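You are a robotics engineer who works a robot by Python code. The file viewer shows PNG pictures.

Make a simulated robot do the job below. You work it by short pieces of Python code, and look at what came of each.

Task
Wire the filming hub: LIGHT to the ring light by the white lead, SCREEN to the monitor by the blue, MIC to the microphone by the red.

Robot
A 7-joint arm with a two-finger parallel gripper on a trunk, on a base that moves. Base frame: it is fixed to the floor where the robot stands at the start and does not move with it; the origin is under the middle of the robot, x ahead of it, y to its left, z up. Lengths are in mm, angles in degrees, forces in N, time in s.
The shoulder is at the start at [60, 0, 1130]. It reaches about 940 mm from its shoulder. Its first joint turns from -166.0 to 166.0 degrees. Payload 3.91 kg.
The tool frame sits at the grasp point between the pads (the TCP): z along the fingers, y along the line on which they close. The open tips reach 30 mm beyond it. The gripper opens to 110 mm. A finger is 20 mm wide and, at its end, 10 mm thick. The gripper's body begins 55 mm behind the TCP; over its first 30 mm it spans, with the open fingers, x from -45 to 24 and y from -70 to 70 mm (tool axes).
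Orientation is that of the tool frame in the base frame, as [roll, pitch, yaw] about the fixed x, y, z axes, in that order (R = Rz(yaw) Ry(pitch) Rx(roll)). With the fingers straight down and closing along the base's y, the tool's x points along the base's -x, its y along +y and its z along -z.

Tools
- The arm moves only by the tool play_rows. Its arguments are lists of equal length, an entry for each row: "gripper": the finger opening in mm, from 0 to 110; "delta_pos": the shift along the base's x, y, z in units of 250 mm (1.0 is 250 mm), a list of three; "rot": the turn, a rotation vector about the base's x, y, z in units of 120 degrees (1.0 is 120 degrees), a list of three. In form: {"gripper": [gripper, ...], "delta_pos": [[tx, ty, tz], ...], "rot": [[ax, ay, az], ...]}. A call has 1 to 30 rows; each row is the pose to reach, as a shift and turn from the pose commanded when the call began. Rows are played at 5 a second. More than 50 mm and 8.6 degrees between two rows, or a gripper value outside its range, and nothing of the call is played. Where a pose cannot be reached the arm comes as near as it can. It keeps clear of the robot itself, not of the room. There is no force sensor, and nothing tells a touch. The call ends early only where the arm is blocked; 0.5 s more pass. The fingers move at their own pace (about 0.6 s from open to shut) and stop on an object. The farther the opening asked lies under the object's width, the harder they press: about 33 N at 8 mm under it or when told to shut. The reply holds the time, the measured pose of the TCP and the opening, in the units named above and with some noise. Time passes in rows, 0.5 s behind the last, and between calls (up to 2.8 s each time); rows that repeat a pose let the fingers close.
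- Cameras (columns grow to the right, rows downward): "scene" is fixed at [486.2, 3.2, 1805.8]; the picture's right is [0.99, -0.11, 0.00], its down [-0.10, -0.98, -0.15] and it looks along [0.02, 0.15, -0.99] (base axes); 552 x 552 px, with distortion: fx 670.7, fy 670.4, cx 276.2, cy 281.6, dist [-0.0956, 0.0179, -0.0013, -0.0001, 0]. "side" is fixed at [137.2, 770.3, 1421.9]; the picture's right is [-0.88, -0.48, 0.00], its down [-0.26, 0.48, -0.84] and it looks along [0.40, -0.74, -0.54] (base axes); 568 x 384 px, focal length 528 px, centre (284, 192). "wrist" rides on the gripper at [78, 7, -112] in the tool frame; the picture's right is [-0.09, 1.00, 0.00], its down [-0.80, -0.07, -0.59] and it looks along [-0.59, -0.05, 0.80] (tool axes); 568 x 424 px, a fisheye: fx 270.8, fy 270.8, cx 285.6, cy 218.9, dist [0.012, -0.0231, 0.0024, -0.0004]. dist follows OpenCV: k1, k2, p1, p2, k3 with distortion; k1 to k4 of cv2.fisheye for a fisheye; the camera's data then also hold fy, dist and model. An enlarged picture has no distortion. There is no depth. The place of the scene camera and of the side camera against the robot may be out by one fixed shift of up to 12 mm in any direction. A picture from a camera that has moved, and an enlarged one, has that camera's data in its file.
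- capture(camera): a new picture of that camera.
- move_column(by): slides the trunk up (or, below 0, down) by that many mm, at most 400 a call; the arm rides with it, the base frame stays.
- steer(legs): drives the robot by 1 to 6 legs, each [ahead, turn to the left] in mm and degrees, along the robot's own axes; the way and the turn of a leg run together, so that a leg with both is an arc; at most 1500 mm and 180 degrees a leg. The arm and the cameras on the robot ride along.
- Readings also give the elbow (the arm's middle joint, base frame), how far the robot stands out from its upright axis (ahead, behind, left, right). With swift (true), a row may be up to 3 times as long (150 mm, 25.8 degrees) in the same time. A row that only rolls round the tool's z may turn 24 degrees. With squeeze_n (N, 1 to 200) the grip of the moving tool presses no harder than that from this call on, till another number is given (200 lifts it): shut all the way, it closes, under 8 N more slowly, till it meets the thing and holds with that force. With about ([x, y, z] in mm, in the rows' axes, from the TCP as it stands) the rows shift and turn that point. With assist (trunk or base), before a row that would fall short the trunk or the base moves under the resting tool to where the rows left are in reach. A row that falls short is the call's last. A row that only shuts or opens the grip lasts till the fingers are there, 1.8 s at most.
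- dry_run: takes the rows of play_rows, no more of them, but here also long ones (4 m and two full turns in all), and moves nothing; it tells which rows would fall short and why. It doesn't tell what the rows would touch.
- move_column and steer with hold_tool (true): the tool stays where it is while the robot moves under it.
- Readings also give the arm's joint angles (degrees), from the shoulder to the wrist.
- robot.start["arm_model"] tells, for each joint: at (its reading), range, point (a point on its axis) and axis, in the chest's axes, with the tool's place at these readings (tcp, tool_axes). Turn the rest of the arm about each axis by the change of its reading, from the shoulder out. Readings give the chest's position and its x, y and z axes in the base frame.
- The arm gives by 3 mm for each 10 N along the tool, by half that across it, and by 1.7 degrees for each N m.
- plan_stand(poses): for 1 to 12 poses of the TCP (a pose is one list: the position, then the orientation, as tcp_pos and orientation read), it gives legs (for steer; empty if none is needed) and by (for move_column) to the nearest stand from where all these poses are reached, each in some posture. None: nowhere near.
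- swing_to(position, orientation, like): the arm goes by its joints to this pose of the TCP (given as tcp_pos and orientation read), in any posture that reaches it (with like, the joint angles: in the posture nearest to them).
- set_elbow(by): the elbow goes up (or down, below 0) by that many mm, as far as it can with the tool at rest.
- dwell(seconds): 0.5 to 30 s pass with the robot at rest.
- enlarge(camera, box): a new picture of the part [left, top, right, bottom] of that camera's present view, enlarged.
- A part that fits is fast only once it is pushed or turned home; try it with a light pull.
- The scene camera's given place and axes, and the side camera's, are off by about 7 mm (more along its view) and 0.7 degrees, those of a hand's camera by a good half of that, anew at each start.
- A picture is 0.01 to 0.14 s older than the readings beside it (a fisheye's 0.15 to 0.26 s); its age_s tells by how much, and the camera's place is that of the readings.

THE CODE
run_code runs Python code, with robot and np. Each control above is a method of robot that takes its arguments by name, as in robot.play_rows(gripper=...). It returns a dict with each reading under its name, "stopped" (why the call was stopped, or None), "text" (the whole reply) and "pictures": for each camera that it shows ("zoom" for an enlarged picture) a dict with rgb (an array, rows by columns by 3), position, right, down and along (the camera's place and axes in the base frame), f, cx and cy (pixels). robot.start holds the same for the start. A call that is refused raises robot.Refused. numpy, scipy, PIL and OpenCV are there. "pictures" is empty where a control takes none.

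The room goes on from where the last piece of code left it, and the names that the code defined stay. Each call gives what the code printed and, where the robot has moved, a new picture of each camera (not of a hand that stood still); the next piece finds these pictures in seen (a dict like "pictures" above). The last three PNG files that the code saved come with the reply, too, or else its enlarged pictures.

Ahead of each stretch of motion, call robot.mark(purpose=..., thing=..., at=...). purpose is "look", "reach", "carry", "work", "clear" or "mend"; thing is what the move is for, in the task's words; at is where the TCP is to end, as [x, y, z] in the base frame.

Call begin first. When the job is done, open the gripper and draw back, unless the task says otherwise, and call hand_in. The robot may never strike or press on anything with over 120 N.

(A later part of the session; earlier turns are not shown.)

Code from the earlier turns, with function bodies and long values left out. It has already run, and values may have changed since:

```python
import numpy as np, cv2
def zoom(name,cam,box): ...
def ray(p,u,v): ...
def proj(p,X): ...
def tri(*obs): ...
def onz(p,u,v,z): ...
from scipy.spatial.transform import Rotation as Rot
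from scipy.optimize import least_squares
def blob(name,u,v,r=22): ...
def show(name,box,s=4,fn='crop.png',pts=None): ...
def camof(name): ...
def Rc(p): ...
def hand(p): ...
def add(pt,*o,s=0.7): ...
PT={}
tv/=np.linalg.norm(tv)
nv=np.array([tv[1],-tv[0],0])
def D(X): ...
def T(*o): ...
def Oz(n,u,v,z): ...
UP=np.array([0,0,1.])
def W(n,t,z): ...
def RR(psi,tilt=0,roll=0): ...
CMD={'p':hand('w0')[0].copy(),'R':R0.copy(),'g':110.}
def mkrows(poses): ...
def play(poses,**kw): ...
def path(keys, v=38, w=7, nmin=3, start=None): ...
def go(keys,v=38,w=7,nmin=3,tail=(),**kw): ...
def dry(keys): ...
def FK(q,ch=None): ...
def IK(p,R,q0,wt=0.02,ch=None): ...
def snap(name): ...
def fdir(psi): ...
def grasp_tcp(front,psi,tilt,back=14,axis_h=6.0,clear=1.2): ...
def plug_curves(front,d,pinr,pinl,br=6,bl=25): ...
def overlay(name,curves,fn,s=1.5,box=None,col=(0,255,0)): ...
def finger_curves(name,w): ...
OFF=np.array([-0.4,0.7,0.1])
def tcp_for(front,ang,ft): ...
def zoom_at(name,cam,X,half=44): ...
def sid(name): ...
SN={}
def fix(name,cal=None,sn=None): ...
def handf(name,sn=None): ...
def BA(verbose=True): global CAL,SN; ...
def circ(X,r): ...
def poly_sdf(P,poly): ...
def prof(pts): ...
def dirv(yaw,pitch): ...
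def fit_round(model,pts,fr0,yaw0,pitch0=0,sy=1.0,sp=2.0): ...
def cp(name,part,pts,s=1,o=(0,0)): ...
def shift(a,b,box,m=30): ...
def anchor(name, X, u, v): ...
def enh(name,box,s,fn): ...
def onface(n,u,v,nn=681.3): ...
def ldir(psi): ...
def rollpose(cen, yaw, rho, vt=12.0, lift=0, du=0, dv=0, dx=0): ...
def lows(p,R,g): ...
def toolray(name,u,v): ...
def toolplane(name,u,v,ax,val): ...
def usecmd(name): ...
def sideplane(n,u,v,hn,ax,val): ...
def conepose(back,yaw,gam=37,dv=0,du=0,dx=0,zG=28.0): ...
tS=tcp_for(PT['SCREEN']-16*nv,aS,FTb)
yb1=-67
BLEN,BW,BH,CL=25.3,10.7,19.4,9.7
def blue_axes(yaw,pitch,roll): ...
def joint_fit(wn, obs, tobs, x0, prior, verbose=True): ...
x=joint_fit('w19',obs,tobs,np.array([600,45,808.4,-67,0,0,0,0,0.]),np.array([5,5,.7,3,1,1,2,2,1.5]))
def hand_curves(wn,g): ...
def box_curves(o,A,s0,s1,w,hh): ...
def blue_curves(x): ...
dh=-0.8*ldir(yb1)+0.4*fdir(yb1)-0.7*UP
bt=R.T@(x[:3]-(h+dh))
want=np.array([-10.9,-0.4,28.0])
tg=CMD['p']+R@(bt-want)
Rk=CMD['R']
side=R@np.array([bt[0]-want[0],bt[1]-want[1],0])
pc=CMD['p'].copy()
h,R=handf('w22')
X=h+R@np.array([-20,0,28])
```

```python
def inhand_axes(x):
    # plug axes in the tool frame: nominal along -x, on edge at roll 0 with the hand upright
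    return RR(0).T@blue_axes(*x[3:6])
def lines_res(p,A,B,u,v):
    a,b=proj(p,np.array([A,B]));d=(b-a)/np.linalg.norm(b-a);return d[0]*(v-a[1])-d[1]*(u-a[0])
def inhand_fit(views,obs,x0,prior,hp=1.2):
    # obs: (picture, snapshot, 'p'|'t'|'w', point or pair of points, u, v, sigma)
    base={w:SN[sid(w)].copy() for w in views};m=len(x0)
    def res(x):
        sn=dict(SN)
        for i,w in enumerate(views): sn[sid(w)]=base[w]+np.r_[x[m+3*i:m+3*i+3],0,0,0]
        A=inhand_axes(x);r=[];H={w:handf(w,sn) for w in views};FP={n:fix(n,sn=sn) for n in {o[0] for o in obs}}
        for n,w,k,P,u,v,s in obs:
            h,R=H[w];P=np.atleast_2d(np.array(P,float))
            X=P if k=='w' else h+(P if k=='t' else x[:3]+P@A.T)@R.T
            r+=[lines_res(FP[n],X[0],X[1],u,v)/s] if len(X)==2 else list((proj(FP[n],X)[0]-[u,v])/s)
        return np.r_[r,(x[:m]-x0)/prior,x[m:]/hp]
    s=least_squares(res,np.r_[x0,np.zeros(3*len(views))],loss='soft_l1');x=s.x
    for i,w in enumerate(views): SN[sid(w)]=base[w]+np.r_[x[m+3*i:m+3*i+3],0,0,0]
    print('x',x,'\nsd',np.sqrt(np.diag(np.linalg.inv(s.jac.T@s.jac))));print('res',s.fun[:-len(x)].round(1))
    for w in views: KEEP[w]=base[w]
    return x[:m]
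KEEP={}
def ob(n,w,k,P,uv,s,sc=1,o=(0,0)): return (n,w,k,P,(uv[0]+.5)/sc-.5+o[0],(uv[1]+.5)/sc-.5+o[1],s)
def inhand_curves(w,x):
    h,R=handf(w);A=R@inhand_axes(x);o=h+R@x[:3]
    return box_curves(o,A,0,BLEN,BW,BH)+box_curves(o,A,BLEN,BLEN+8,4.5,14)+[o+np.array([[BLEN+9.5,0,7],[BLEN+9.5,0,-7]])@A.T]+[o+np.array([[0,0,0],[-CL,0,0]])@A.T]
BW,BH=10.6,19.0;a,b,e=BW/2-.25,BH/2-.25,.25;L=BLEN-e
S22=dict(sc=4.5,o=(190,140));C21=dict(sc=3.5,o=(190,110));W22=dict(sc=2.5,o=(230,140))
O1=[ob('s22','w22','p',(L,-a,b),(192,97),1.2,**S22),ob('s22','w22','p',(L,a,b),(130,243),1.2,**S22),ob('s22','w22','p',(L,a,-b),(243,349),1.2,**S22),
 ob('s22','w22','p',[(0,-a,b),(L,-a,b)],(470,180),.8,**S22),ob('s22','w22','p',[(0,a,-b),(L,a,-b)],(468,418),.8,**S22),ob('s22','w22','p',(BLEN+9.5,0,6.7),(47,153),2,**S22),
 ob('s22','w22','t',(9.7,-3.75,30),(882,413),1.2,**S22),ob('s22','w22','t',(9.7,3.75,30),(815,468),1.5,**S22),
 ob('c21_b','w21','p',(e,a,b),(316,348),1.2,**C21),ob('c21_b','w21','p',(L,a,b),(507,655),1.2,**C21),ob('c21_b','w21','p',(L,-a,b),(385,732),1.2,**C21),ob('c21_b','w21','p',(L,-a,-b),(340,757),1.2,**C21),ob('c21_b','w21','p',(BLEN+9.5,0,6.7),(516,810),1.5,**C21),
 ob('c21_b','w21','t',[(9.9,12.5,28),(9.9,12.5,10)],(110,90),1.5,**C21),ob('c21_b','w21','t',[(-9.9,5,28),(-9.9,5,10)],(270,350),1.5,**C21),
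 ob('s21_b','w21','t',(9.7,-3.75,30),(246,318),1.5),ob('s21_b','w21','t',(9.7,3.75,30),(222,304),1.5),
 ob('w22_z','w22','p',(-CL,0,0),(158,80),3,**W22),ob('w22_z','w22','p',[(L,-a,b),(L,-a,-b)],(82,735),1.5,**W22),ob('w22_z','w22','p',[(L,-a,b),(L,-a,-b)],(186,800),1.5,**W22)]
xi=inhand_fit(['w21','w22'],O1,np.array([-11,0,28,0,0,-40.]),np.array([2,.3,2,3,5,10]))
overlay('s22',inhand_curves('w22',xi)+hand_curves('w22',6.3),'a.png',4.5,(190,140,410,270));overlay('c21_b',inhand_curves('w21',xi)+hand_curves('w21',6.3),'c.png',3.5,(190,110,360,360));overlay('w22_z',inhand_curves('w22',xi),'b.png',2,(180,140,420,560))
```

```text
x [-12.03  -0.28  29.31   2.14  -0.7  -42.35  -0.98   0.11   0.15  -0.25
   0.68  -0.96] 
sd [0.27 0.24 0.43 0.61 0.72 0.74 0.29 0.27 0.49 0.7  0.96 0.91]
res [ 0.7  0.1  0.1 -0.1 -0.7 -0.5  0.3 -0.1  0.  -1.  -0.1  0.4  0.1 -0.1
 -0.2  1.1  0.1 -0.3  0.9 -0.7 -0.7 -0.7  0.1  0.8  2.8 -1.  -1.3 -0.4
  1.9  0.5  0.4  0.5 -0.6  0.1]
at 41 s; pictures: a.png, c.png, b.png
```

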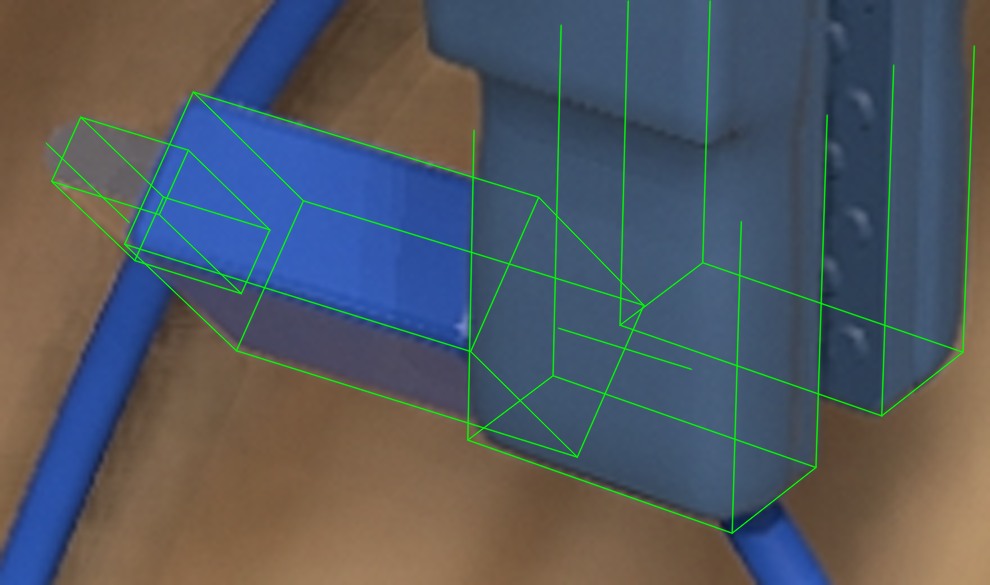

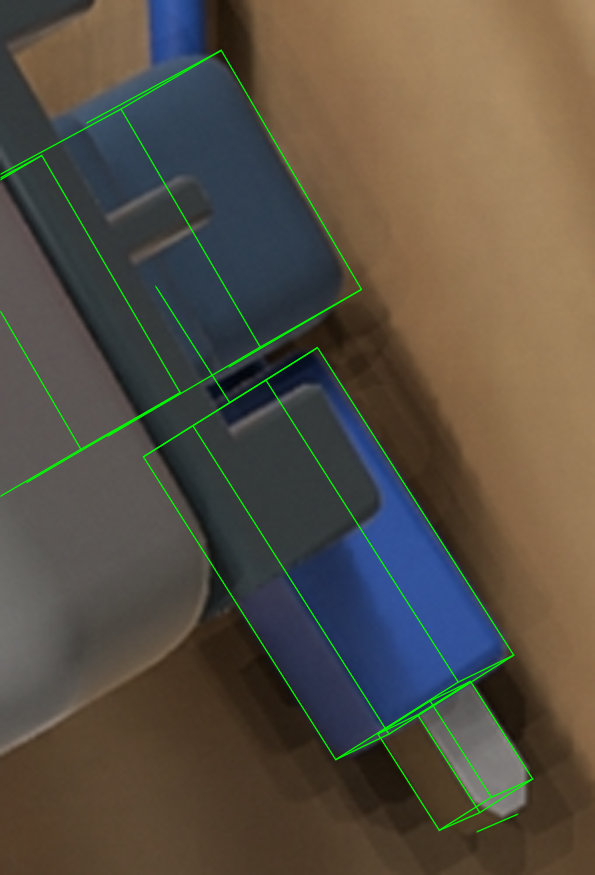

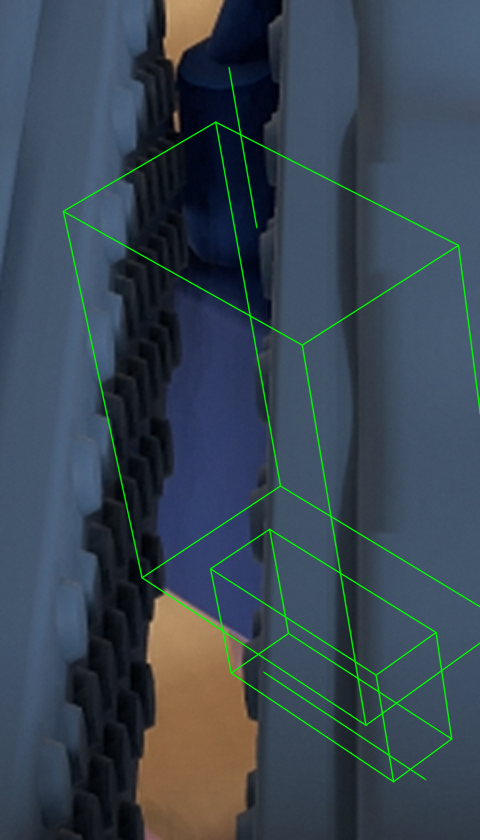

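```python
def angles_of(R,a0):
    s=least_squares(lambda a:Rot.from_matrix(RR(*a)@R.T).as_rotvec(degrees=True),np.array(a0,float));return tuple(s.x)
def blue_target(sock,xi,gap):
    R=blue_axes(18,0,-90)@inhand_axes(xi).T;a=angles_of(R,(18,0,-48))
    tipt=xi[:3]+inhand_axes(xi)[:,0]*(BLEN+9.5)
    return PT[sock]-gap*nv-R@tipt-OFF,a
tS,aS=blue_target('SCREEN',xi,6);tS=tS+UP*0.8;print(D(tS),aS)
k2=[(tS-16*nv-22*tv+UP*12,(aS[0]-3,aS[1],aS[2]+12),0),(tS,aS,0)]
ps,_=path(k2,v=26,w=6.5);print(robot.dry_run(**mkrows(ps))['text'])
robot.mark(purpose='carry',thing='blue lead to SCREEN on the hub',at=tS.round(0).tolist())
r=go(k2,v=26,w=6.5)
snap('w23');usecmd('w23');zoom('w23_z','wrist',[230,165,330,265])
zoom_at('s23','side',PT['SCREEN']-20*nv,46);zoom_at('c23','scene',PT['SCREEN']-20*nv,46)
```

```text
[628.33  88.85 850.53] (np.float64(14.832271182384797), np.float64(3.036668904749677), np.float64(-47.580570517805825))
every row is in reach
12 rows
clock: 43.5
tcp_pos: [569.9, 280.0, 849.6]
orientation: [-132.3, 2.2, -162.7]
gripper_width: 6.3
joint angles: [-71.3, 84.9, -57.8, 70.3, 18.4, 62.8, 17.2]
elbow: [213.2, 350.2, 1144.5]
joints allow a turn about the tool's z of: [170.0, -230.0]
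trunk travel left (down, up): [-575.0, 35.0]
robot x, y, heading: [-0.3, 0.8, 0.1]
stands out: [602.0, 255.0, 489.0, 258.0]
chest position: [0.3, -0.3, 1129.9]
chest axes: [[1.0, 0.0, -0.0002], [0.0, 1.0, -0.0003], [0.0002, 0.0003, 1.0]]
cmd [570.07 278.77 850.53] read-cmd [-0.17  1.23 -0.93] []
hand [568.7  280.   851.93] hand-cmd [-1.36  1.22  1.4 ] rot err [-0.09 -0.09  0.11] read-hand(tool) [-1.06  1.52  1.86]
w23_z 5.53 times; it has an f, cx and cy of its own 1497.9 316.3 306.5 (568, 568, 3)
s23 6.17 times; it has an f, cx and cy of its own 3256.8 926.1 -295.7 (384, 568, 3)
c23 5.95 times; it has an f, cx and cy of its own 3992.9 -135.9 776.2 (552, 552, 3)
at 44 s; pictures: scene, wrist, side, 158_zoom.png, 159_zoom.png, 160_zoom.png
```

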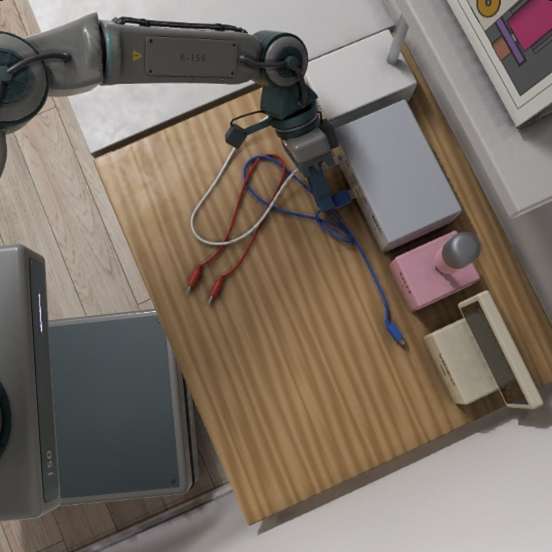

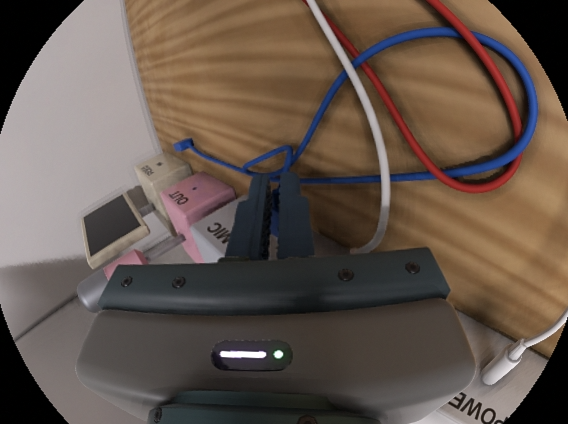

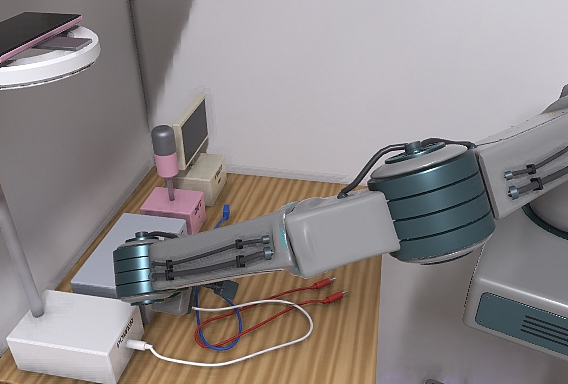

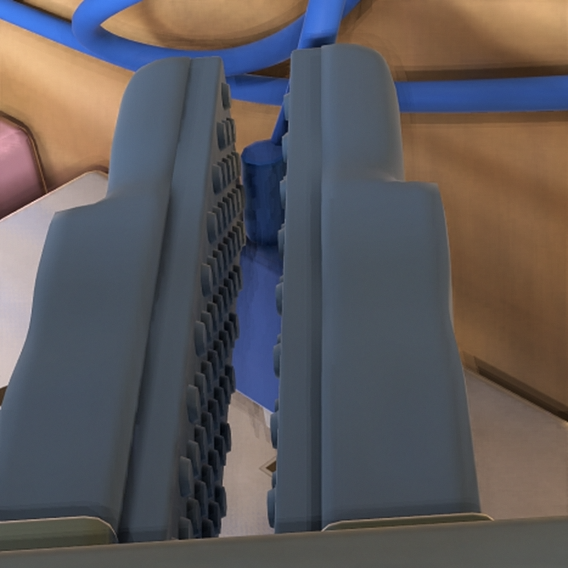

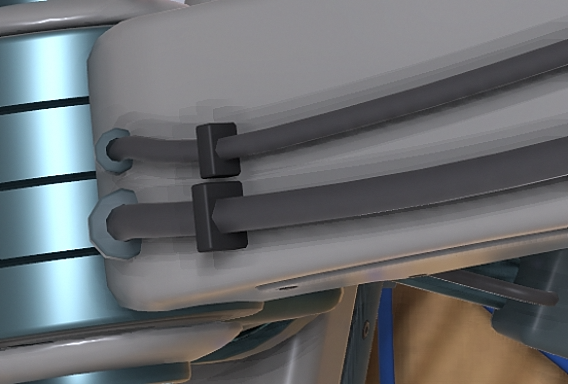

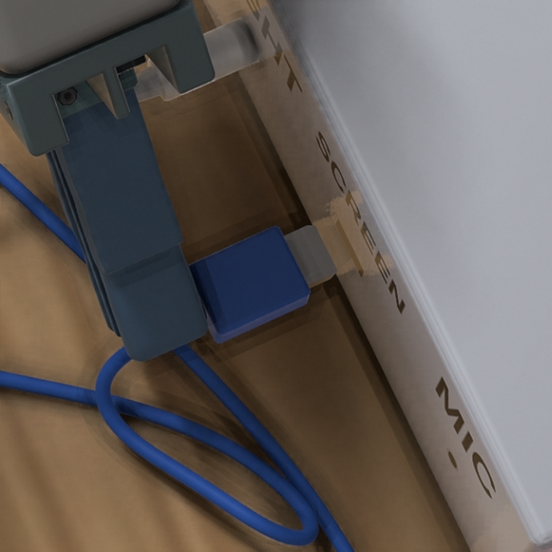

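```python
def slot(X,w=15.2,hh=5.7): return X+np.array([[w/2,hh/2],[-w/2,hh/2],[-w/2,-hh/2],[w/2,-hh/2],[w/2,hh/2]])@np.stack([tv,UP])
enh('c23',(180,180,400,360),4.5,'a.png');enh('w23_z',(215,360,305,520),6,'b.png')
overlay('w23_z',inhand_curves('w23',xi)+[slot(PT['SCREEN'])],'c.png',4,(200,340,400,560))
print(proj(fix('c23'),slot(PT['SCREEN'])[:4]),proj(fix('c23'),PT['MIC']),blob('c23',452,461))
```

```text
[[337.17 217.23]
 [363.42 270.53]
 [360.7  276.91]
 [334.6  223.89]] [[452.2  459.41]] (np.float64(451.92), np.float64(459.23), 60)
at 44 s; pictures: a.png, b.png, c.png
```

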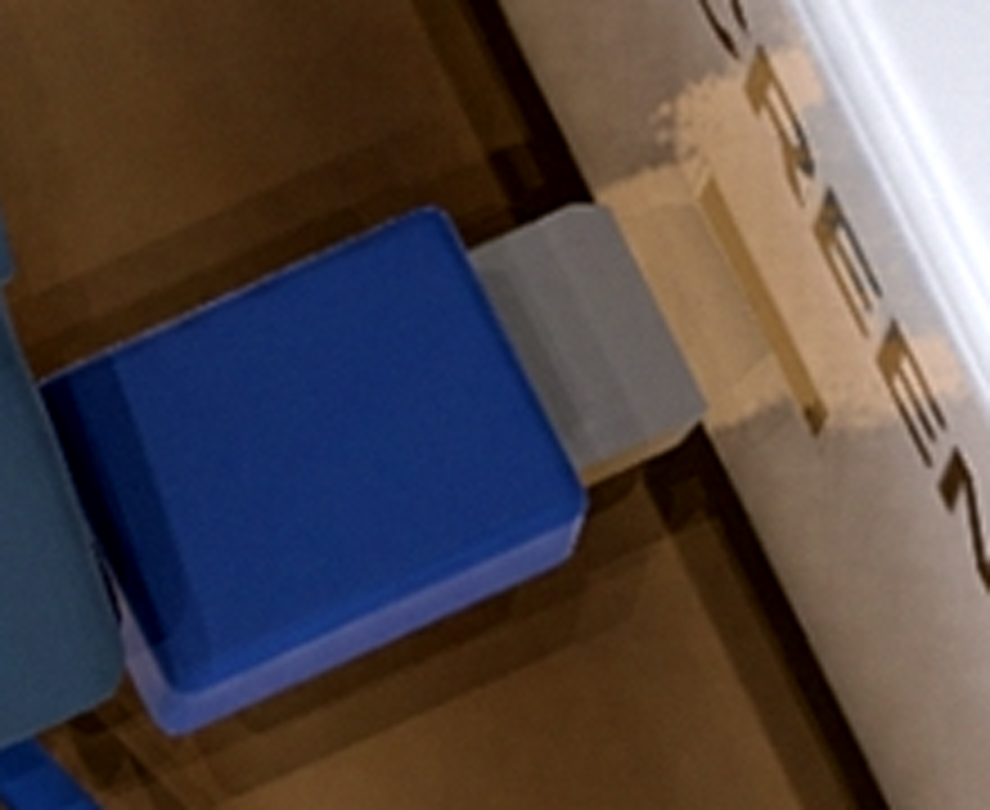

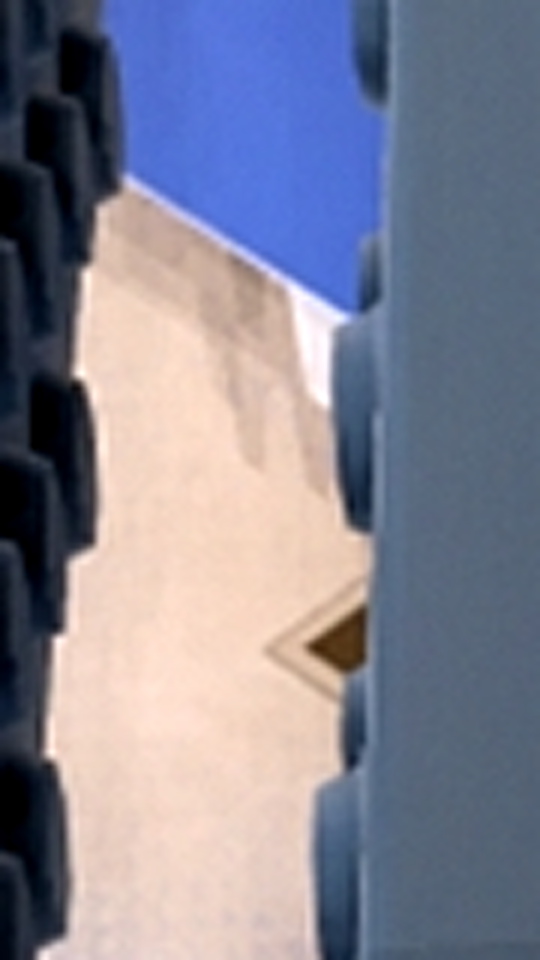

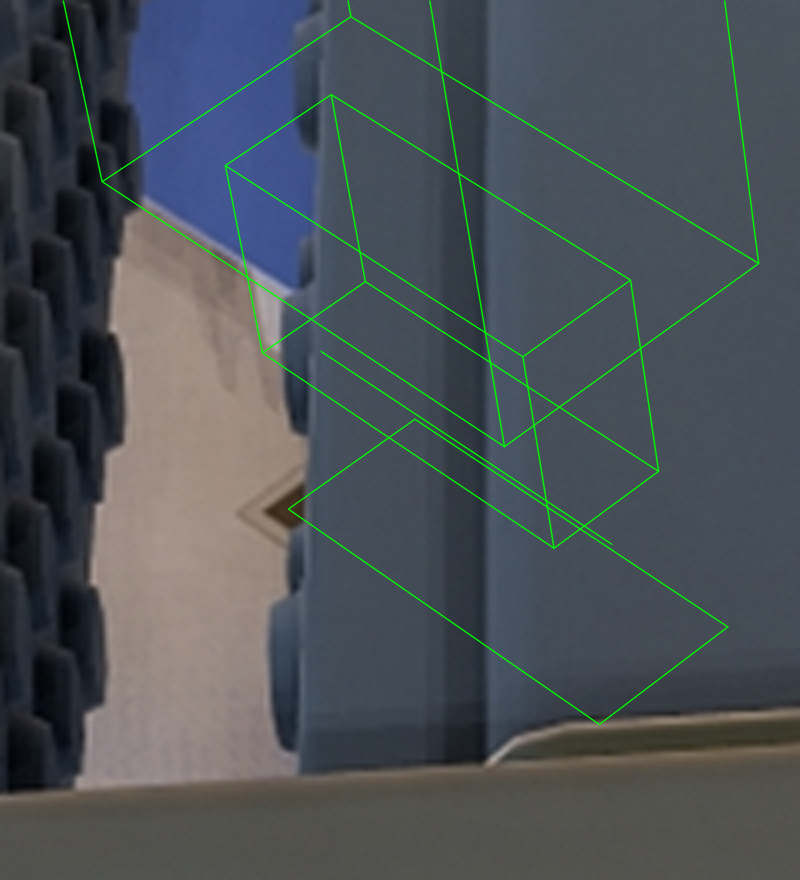

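```python
for w in ('w21','w22'): SN[sid(w)]=KEEP[w]
usecmd('w23')
C23=dict(sc=4.5,o=(180,180));W23=dict(sc=6,o=(215,360));SC=PT['SCREEN'];TL=BLEN+9.5
O2=[ob('c23','w23','p',(L,-a,b),(438,205),1,**C23),ob('c23','w23','p',(L,-a,-b),(588,512),1,**C23),ob('c23','w23','p',(e,-a,-b),(175,695),1.2,**C23),
 ob('c23','w23','p',(e,a,-b),(175,735),1,**C23),ob('c23','w23','p',(L,a,-b),(572,555),1,**C23),ob('c23','w23','p',[(0,-a,b),(L,-a,b)],(40,382),.7,**C23),
 ob('c23','w23','p',(TL,-.6,0),(658,308.5),1,**C23),
 ob('w23_z','w23','w',SC-7.6*tv+2.85*UP,(305,648),1,**W23),ob('w23_z','w23','p',[(L,-a,b),(L,-a,-b)],(130,177),1.5,**W23),ob('w23_z','w23','p',[(L,-a,b),(L,-a,-b)],(345,315),1.5,**W23),
 ob('w23_z','w23','p',[(BLEN,-2.2,-6.9),(BLEN+8,-2.2,-6.9)],(290,285),.7,**W23),ob('w23_z','w23','p',[(BLEN,-2.2,-6.9),(BLEN+8,-2.2,-6.9)],(310,405),.7,**W23),
 ob('c23','w23','t',[(-9.9,-13,28),(-9.9,-13,10)],(186,258),1.5),ob('c23','w23','t',(9.7,3.75,30),(119,335),3)]
xi2=inhand_fit(['w21','w22','w23'],O1+O2[:-1],xi,np.array([2,.3,2,3,5,10]))
def report(w,xi,sock):
    h,R=handf(w);A=R@inhand_axes(xi);tip=h+R@xi[:3]+A[:,0]*TL
    er=Rot.from_matrix(blue_axes(18,0,-90)@A.T).as_rotvec(degrees=True)
    print('sock-tip (n,t,z)',D(PT[sock]-tip),'turn needed about (n,t,z)',D(er));return tip,er
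tip,er=report('w23',xi2,'SCREEN')
overlay('w23_z',inhand_curves('w23',xi2)+[slot(SC)],'c.png',4,(200,340,400,560));overlay('c23',inhand_curves('w23',xi2)+[slot(SC)]+hand_curves('w23',6.3),'a.png',3,(90,170,400,380))
```

```text
x [-12.02  -0.19  29.16   2.29  -0.42 -42.33  -0.97   0.1    0.14  -0.25
   0.63  -1.12  -0.09   1.33   0.03] 
sd [0.22 0.18 0.33 0.31 0.44 0.66 0.26 0.22 0.48 0.71 0.96 0.9  0.28 0.23
 0.26]
res [ 0.8 -0.   0.1 -0.2 -0.9 -0.7  0.3 -0.1 -0.  -1.1 -0.   0.8  0.1  0.1
 -0.2  1.   0.1 -0.3  0.8 -0.8 -0.6 -0.5  0.1  0.7  2.9 -0.9 -1.3 -0.4
  1.9  0.5  0.6  0.6 -0.2  0.4  0.2  1.9 -0.9 -1.3  1.  -1.1 -2.2  0.4
 -1.6  0.2 -3.4  0.6  0.6 -0.3 -7.   0.3  0.5 -0.3  0.7  0.2]
sock-tip (n,t,z) [ 5.68 -1.65 -0.91] turn needed about (n,t,z) [-0.02  0.07 -0.31]
at 44 s; pictures: c.png, a.png
```

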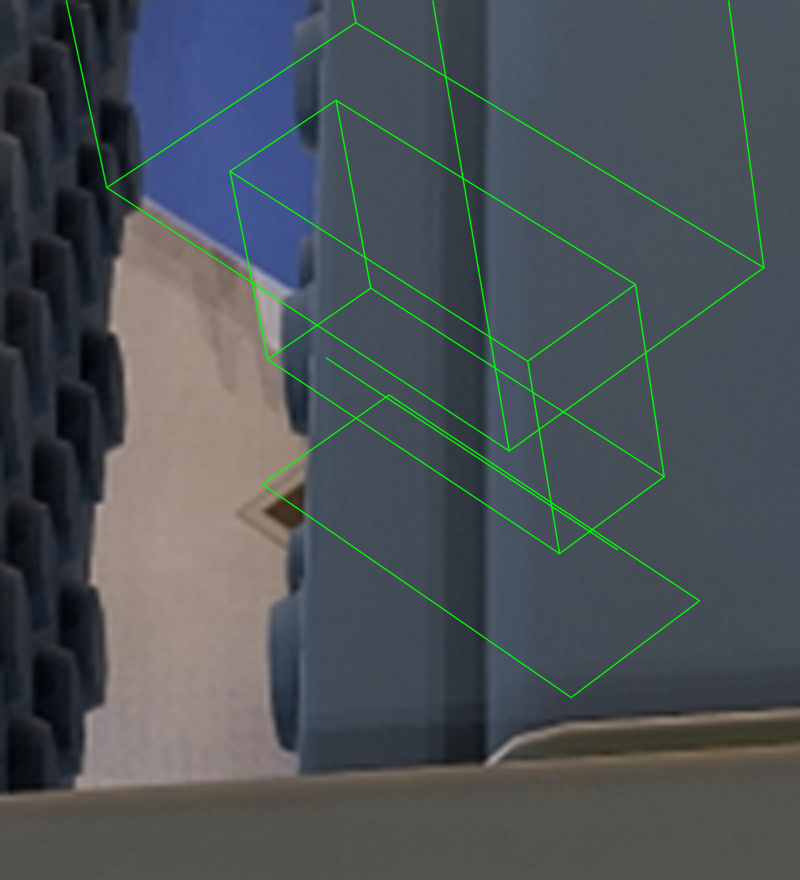

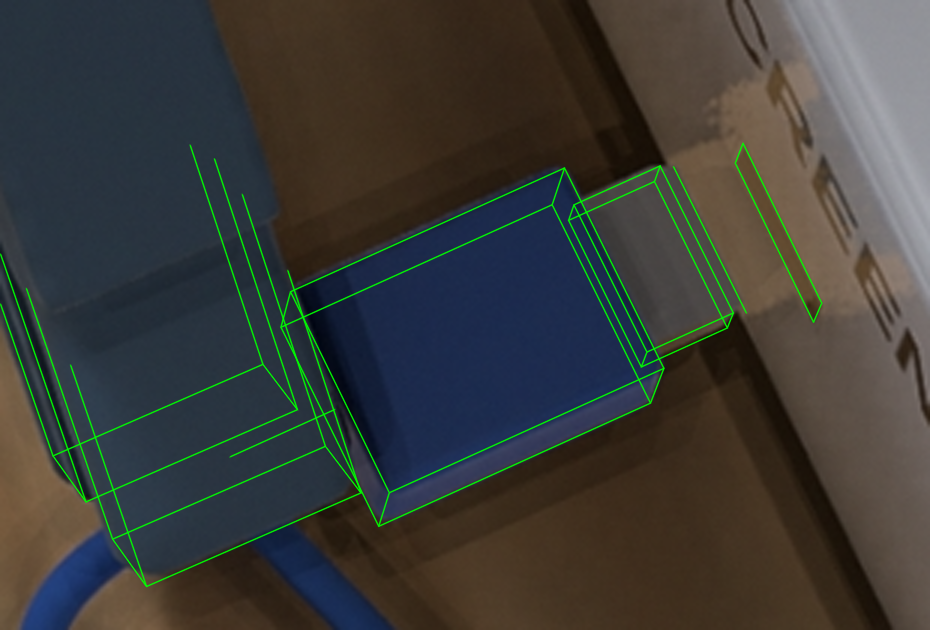

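```python
Rk=Rot.from_rotvec(UP*np.radians(-.3)).as_matrix()@CMD['R'];p1=CMD['p']-1.4*tv-0.4*UP+2.6*nv
robot.mark(purpose='work',thing='blue plug into SCREEN',at=(p1+12.5*nv).round(0).tolist())
r=play([(p1-0.3*nv,Rk,0),(p1,Rk,0)])
snap('w24');usecmd('w24');zoom('w24_z','wrist',[230,165,330,265]);zoom_at('c24','scene',PT['SCREEN']-20*nv,46)
enh('c24',(180,180,400,360),4.5,'a.png');enh('w24_z',(215,360,305,520),6,'b.png')
print('plug in scene',shift('c23','c24',(215,218,320,345)),'plug in wrist',shift('w23_z','w24_z',(238,370,272,400),8))
```

```text
clock: 44.2
tcp_pos: [572.4, 279.3, 851.1]
orientation: [-132.3, 2.1, -163.3]
gripper_width: 6.3
joint angles: [-70.7, 85.1, -57.8, 69.5, 18.4, 63.5, 17.5]
elbow: [215.6, 346.0, 1143.3]
joints allow a turn about the tool's z of: [170.0, -230.0]
trunk travel left (down, up): [-575.0, 35.0]
robot x, y, heading: [-0.3, 0.8, 0.1]
stands out: [604.0, 255.0, 489.0, 258.0]
chest position: [0.1, -0.3, 1129.9]
chest axes: [[1.0, 0.0, 0.0], [0.0, 1.0, -0.0003], [0.0, 0.0003, 1.0]]
cmd [572.97 278.25 850.13] read-cmd [-0.57  1.05  0.97] []
hand [570.11 279.72 850.82] hand-cmd [-2.87  1.47  0.68] rot err [-0.08 -0.03 -0.19] read-hand(tool) [-2.09 -0.87  0.64]
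w24_z 5.53 times; it has an f, cx and cy of its own 1497.9 316.3 306.5 (568, 568, 3)
c24 5.95 times; it has an f, cx and cy of its own 3992.9 -135.9 776.2 (552, 552, 3)
plug in scene (np.float64(8.72), np.float64(3.57), 0.97) plug in wrist (np.float64(0.06), np.float64(-0.04), 0.99)
at 45 s; pictures: scene, wrist, side, a.png, b.png
```

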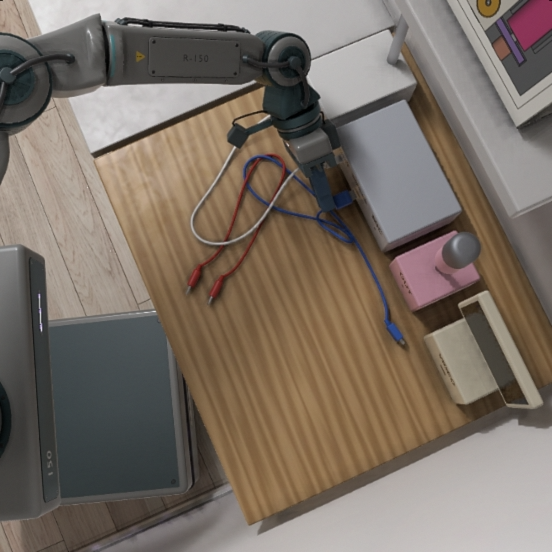

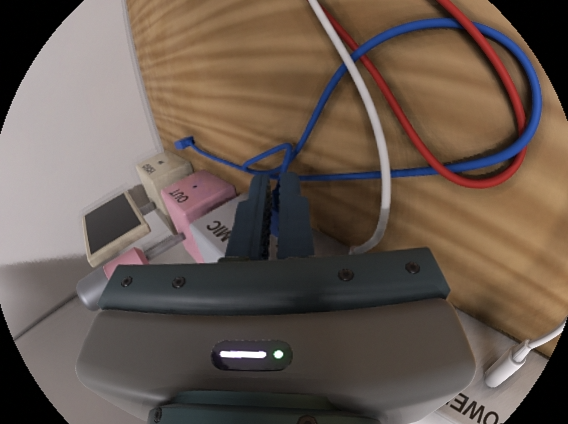

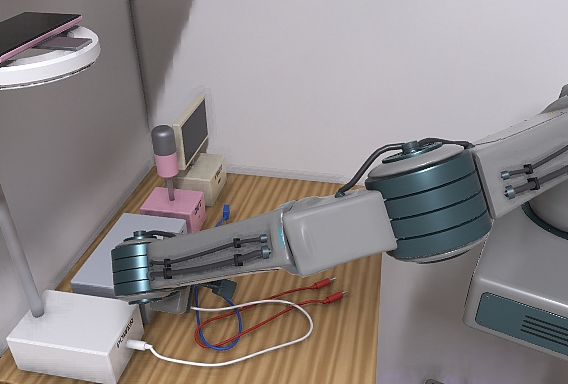

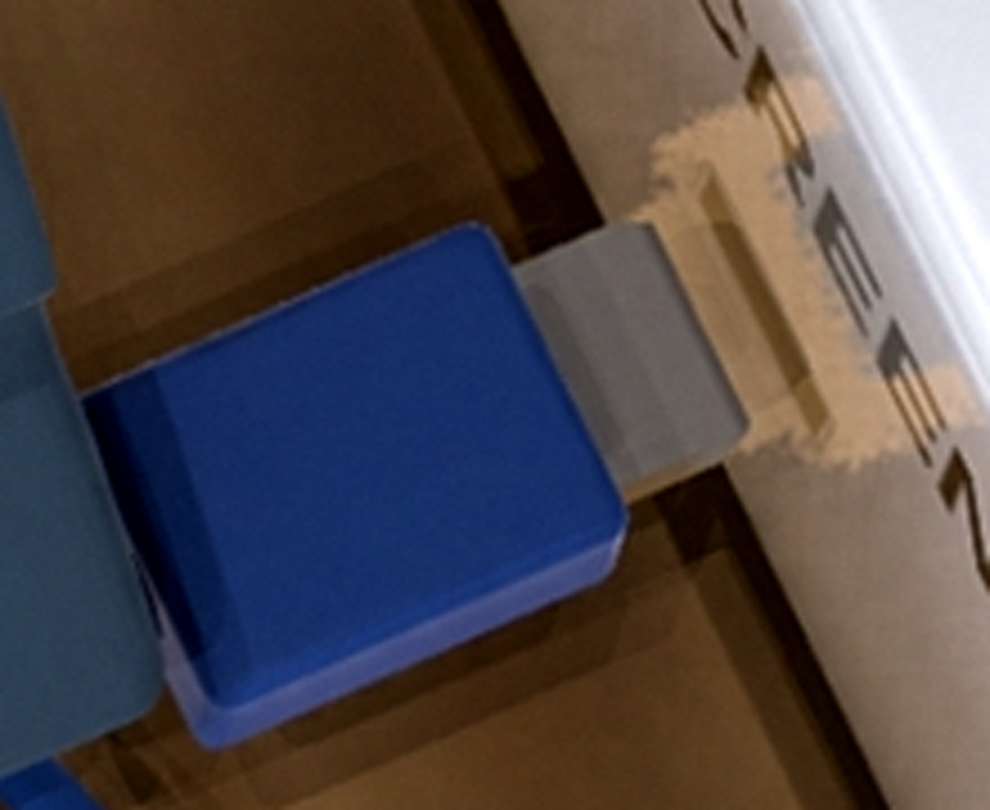

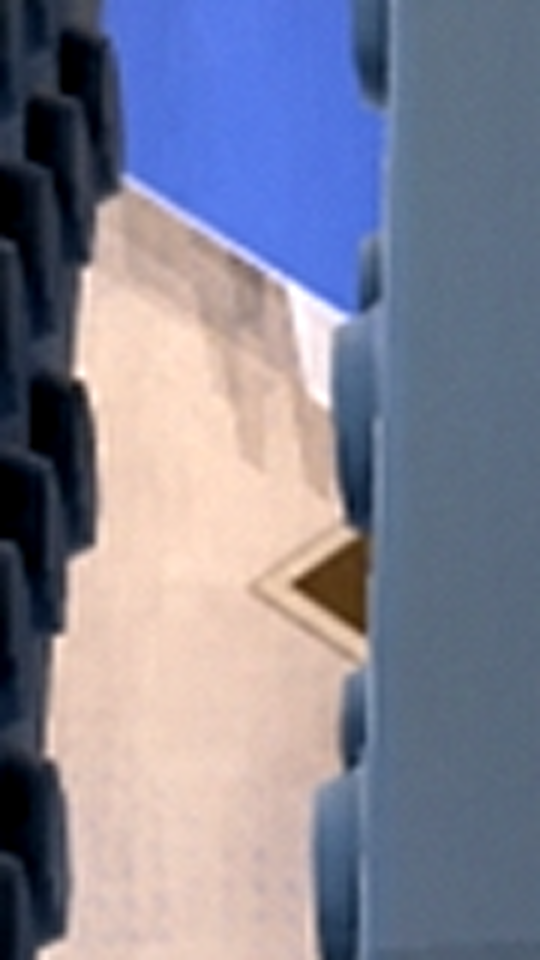

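```python
for w in ('w21','w22'): SN[sid(w)]=KEEP[w]
usecmd('w24');TL=BLEN+9.1
O3=[ob('c24','w24','p',(L,-a,b),(481,221),1,**C23),ob('c24','w24','p',(L,-a,-b),(629,525),1,**C23),ob('c24','w24','p',(e,-a,-b),(215,712),1.2,**C23),
 ob('c24','w24','p',(e,a,-b),(213,751),1,**C23),ob('c24','w24','p',(L,a,-b),(613,572),1,**C23),ob('c24','w24','p',[(0,-a,b),(L,-a,b)],(80,399),.7,**C23),
 ob('c24','w24','p',(TL,-.6,0),(700,325),1,**C23),
 ob('w24_z','w24','w',SC-7.6*tv+2.85*UP,(292,585),1,**W23),ob('w24_z','w24','p',[(L,-a,b),(L,-a,-b)],(130,177),1.5,**W23),ob('w24_z','w24','p',[(L,-a,b),(L,-a,-b)],(345,315),1.5,**W23),
 ob('w24_z','w24','p',[(BLEN,-2.2,-6.9),(BLEN+8,-2.2,-6.9)],(290,285),.7,**W23),ob('w24_z','w24','p',[(BLEN,-2.2,-6.9),(BLEN+8,-2.2,-6.9)],(310,405),.7,**W23)]
O1=[o if o[3]!=(BLEN+9.5,0,6.7) else o[:3]+((TL,0,6.4),)+o[4:] for o in O1]
xi2=inhand_fit(['w21','w22','w24'],O1+O3,xi,np.array([2,.3,2,3,5,10]))
tip,er=report('w24',xi2,'SCREEN')
overlay('w24_z',inhand_curves('w24',xi2)+[slot(SC)],'c.png',4,(200,340,400,560))
```

```text
x [-12.07  -0.28  29.4    2.4   -0.42 -42.4   -1.01   0.04   0.12  -0.26
   0.67  -0.92  -0.51   1.54  -0.56] 
sd [0.25 0.16 0.34 0.28 0.44 0.66 0.27 0.23 0.48 0.7  0.95 0.88 0.34 0.2
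 0.22]
res [ 0.6  0.1  0.  -0.1 -1.  -0.6  0.4 -0.   0.7 -0.7 -0.1  0.3  0.1 -0.2
 -0.1  1.2  0.3 -0.2  1.  -0.7 -0.4 -0.3 -0.5 -0.   3.  -0.8 -1.2 -0.4
  2.   0.5  0.2  0.4 -0.6 -0.   0.7  1.2 -0.1 -1.3  1.8 -2.2 -0.9 -0.6
 -1.  -0.7 -2.4 -0.2  0.6  0.1  0.1 -0.   0.1 -0.7  0.3]
sock-tip (n,t,z) [ 3.88 -0.14  0.22] turn needed about (n,t,z) [ 0.05 -0.01 -0.09]
at 45 s; pictures: c.png
```

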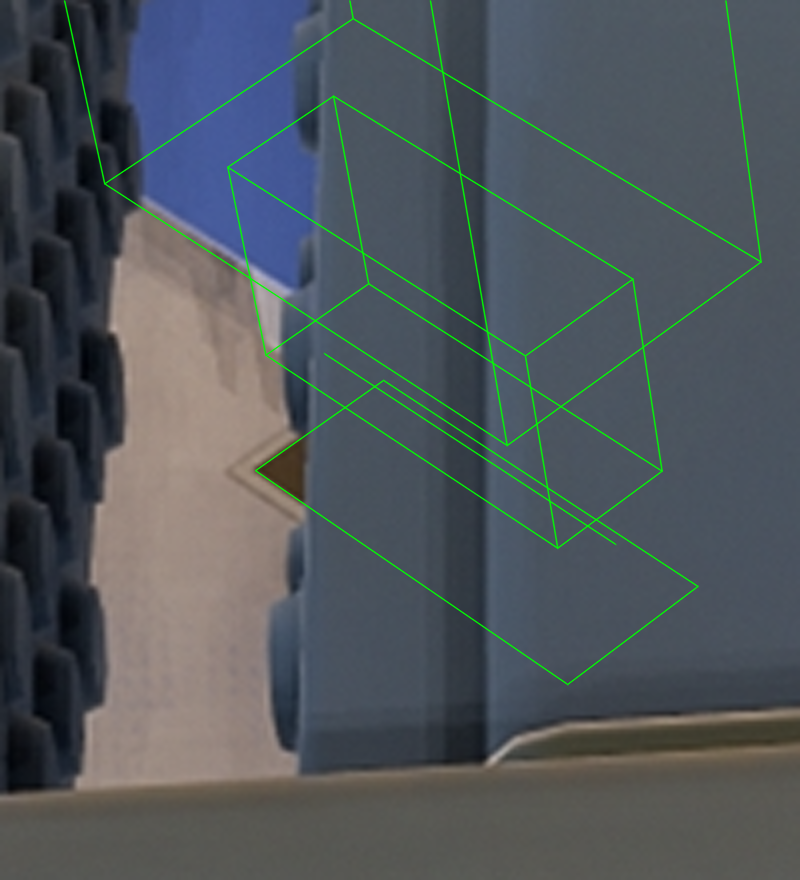

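```python
p0=CMD['p']-0.1*tv+0.15*UP
r=play([(p0+s*nv,Rk,0) for s in (2.5,5,7.5,10,12.5)])
def scene_move(a,b,box):
    du,dv,c=shift(a,b,box,80);X=PT['SCREEN'];p=fix(a);J=(proj(p,np.array([X+nv,X+tv]))-proj(p,X)).T;return np.linalg.solve(J,[du,dv]),c
snap('w25');zoom('w25_z','wrist',[230,165,330,265]);zoom_at('c25','scene',PT['SCREEN']-20*nv,46)
print('plug moved (n,t)',scene_move('c24','c25',(225,280,275,350)),'finger',scene_move('c24','c25',(110,255,195,355)),'hub',shift('c24','c25',(430,370,500,500)))
```

```text
clock: 46.3
tcp_pos: [581.7, 280.5, 850.7]
orientation: [-132.2, 1.8, -163.8]
gripper_width: 6.3
joint angles: [-68.7, 85.9, -57.7, 65.8, 18.1, 65.7, 17.8]
elbow: [226.0, 342.1, 1137.3]
joints allow a turn about the tool's z of: [170.0, -220.0]
trunk travel left (down, up): [-575.0, 35.0]
robot x, y, heading: [-0.4, 0.8, 0.1]
stands out: [614.0, 255.0, 492.0, 258.0]
chest position: [0.4, 0.1, 1130.6]
chest axes: [[1.0, 0.0002, 0.0008], [-0.0002, 1.0, 0.0], [-0.0008, 0.0, 1.0]]
cmd [584.89 282.02 850.28] read-cmd [-3.19 -1.52  0.42] []
hand [580.09 282.32 850.3 ] hand-cmd [-4.8   0.3   0.02] rot err [-0.26  0.42 -0.75] read-hand(tool) [-1.06 -1.75  1.37]
w25_z 5.53 times; it has an f, cx and cy of its own 1497.9 316.3 306.5 (568, 568, 3)
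c25 5.95 times; it has an f, cx and cy of its own 3992.9 -135.9 776.2 (552, 552, 3)
plug moved (n,t) (array([ 8.46, -1.01]), 0.98) finger (array([11.26, 17.72]), 0.72) hub (np.float64(0.0), np.float64(-0.0), 1.0)
at 46 s; pictures: scene, wrist, side, 169_zoom.png, 170_zoom.png
```

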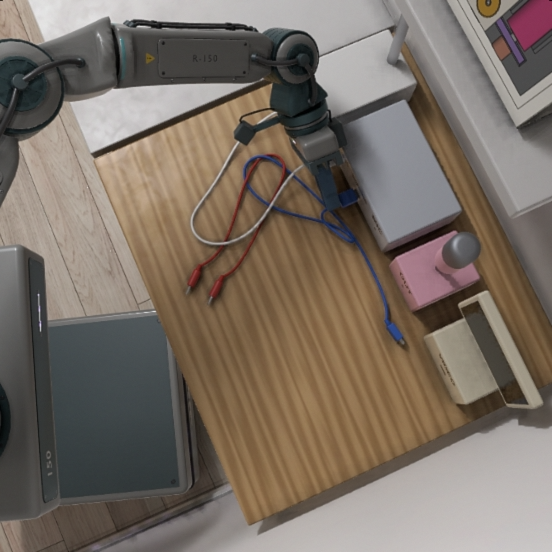

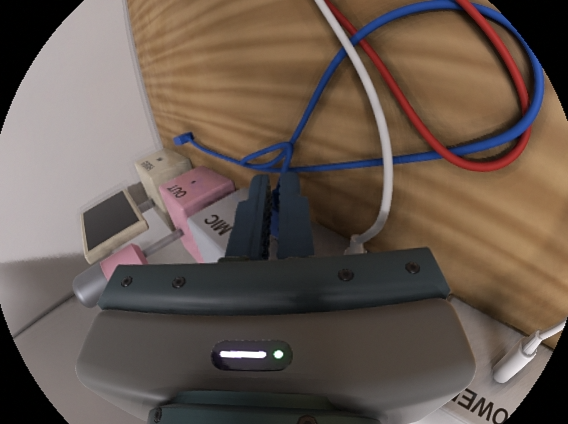

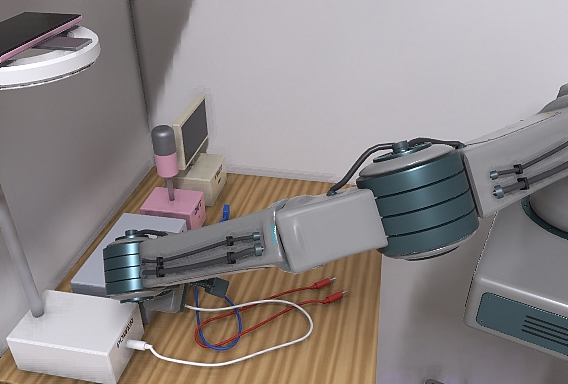

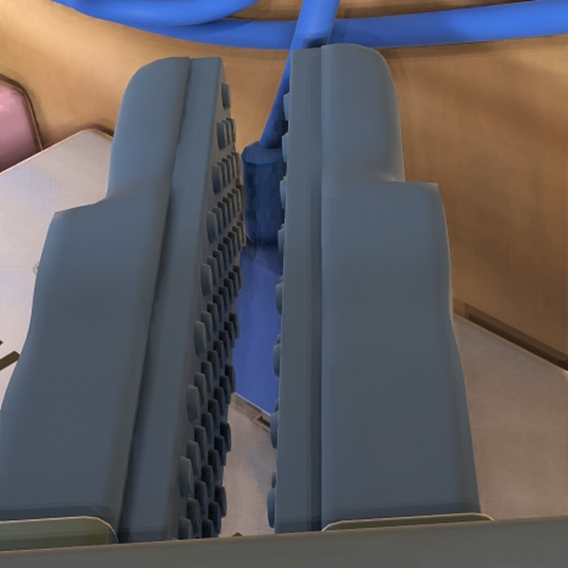

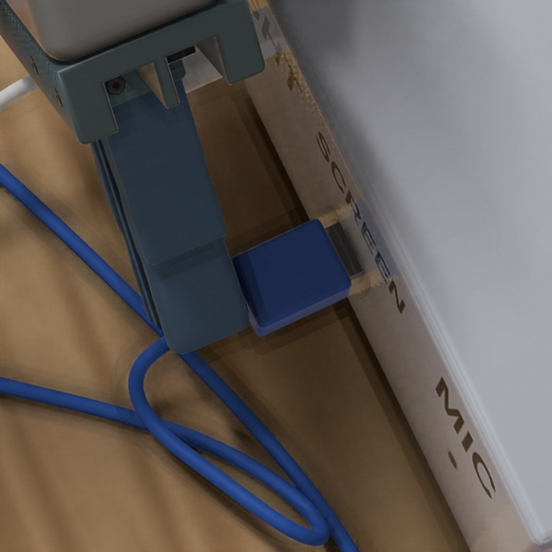

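```python
r=play([(p0+s*nv,Rk,0) for s in (14.5,16.5,18.3)])
snap('w26');zoom('w26_z','wrist',[230,165,330,265]);zoom_at('c26','scene',PT['SCREEN']-20*nv,46)
print('plug moved (n,t)',scene_move('c24','c26',(225,280,275,350)),'hub',shift('c24','c26',(430,370,500,500)))
```

```text
clock: 47.1
tcp_pos: [585.1, 282.5, 850.5]
orientation: [-132.2, 1.4, -164.1]
gripper_width: 6.3
joint angles: [-67.7, 86.3, -57.7, 64.0, 17.9, 66.9, 17.9]
elbow: [233.8, 338.3, 1135.6]
joints allow a turn about the tool's z of: [170.0, -220.0]
trunk travel left (down, up): [-575.0, 35.0]
robot x, y, heading: [-0.4, 0.8, 0.1]
stands out: [618.0, 255.0, 494.0, 258.0]
chest position: [0.3, -0.0, 1130.6]
chest axes: [[1.0, 0.0, 0.0011], [0.0, 1.0, 0.0001], [-0.0011, -0.0001, 1.0]]
cmd [590.41 283.81 850.28] read-cmd [-5.31 -1.31  0.22] []
hand [584.05 283.4  850.88] hand-cmd [-6.36 -0.41  0.59] rot err [-0.29  0.62 -0.86] read-hand(tool) [-0.76 -0.49  1.12]
w26_z 5.53 times; it has an f, cx and cy of its own 1497.9 316.3 306.5 (568, 568, 3)
c26 5.95 times; it has an f, cx and cy of its own 3992.9 -135.9 776.2 (552, 552, 3)
plug moved (n,t) (array([12.75, -1.01]), 0.98) hub (np.float64(0.0), np.float64(-0.01), 1.0)
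at 47 s; pictures: scene, wrist, side, 174_zoom.png, 175_zoom.png
```

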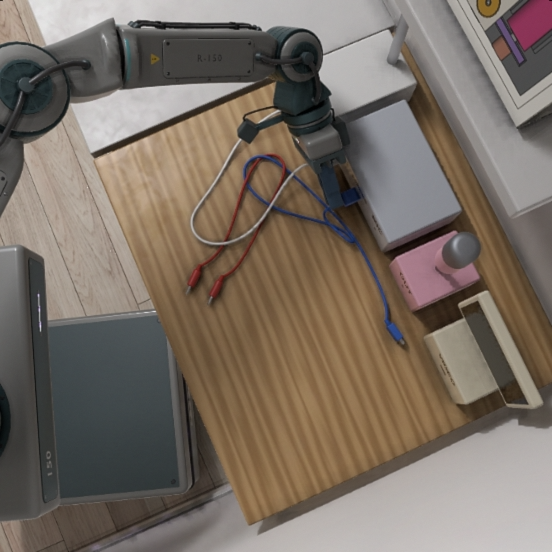

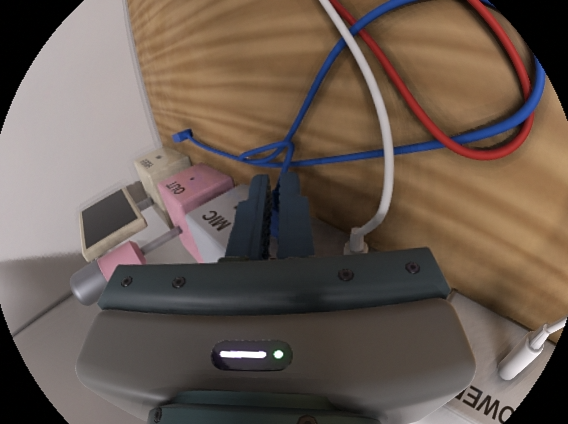

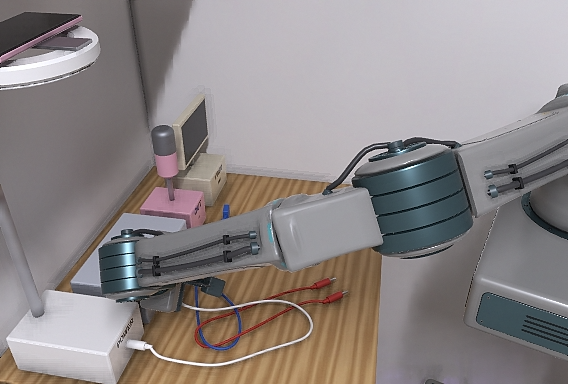

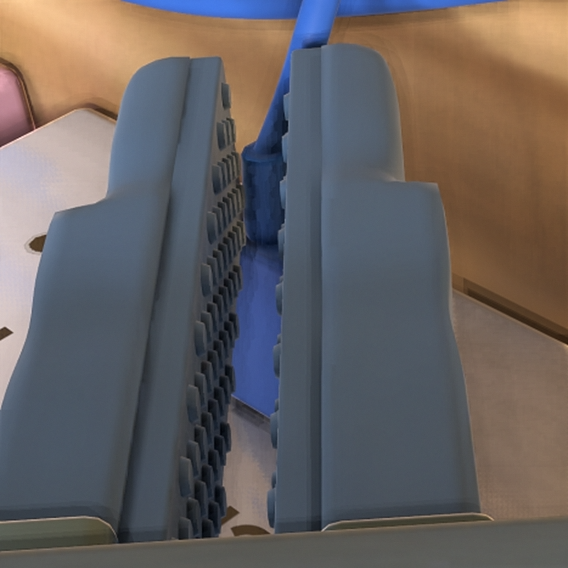

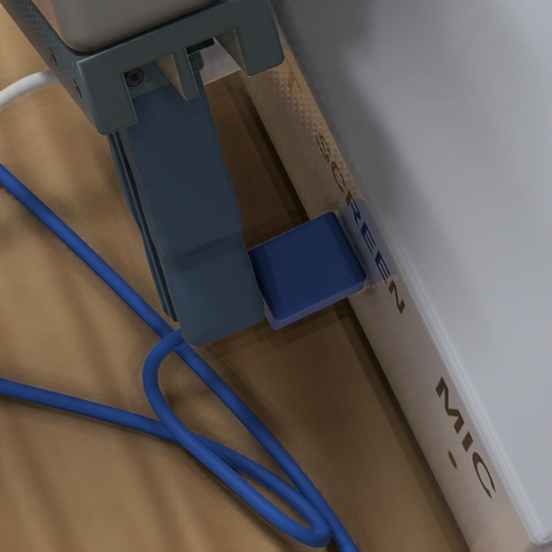

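```python
r=play([(p0+s*nv,Rk,0) for s in (19.8,19.8,16,13,11.8)])
zoom_at('c27','scene',PT['SCREEN']-20*nv,46)
print('plug moved (n,t)',scene_move('c24','c27',(225,280,275,350)),'front corner',scene_move('c26','c27',(300,205,368,300)))
zoom('c27_b','scene',[340,292,432,384]);zoom('s27_b','side',[192,180,284,242])
print(shift('c14_b','c27_b',(260,160,400,330)))
```

```text
clock: 48.2
tcp_pos: [584.7, 282.5, 850.9]
orientation: [-132.4, 2.1, -163.3]
gripper_width: 6.3
joint angles: [-68.7, 85.8, -57.7, 65.8, 17.8, 65.1, 17.8]
elbow: [227.7, 345.0, 1138.9]
joints allow a turn about the tool's z of: [170.0, -220.0]
trunk travel left (down, up): [-575.0, 35.0]
robot x, y, heading: [-0.1, 0.8, 0.1]
stands out: [616.0, 255.0, 492.0, 258.0]
chest position: [0.6, -0.9, 1131.5]
chest axes: [[1.0, -0.0003, -0.0001], [0.0003, 1.0, -0.0003], [0.0001, 0.0003, 1.0]]
cmd [584.23 281.8  850.28] read-cmd [0.47 0.7  0.62] []
c27 5.95 times; it has an f, cx and cy of its own 3992.9 -135.9 776.2 (552, 552, 3)
plug moved (n,t) (array([12.81, -0.66]), 0.98) front corner (array([0.06, 0.1 ]), 0.98)
c27_b 5.92 times; it has an f, cx and cy of its own 3971.1 -378.1 -60.8 (552, 552, 3)
s27_b 6.17 times; it has an f, cx and cy of its own 3256.8 568.0 74.7 (384, 568, 3)
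(np.float64(-2.33), np.float64(-4.81), 0.97)
at 48 s; pictures: scene, wrist, side, 178_zoom.png, 179_zoom.png, 180_zoom.png
```

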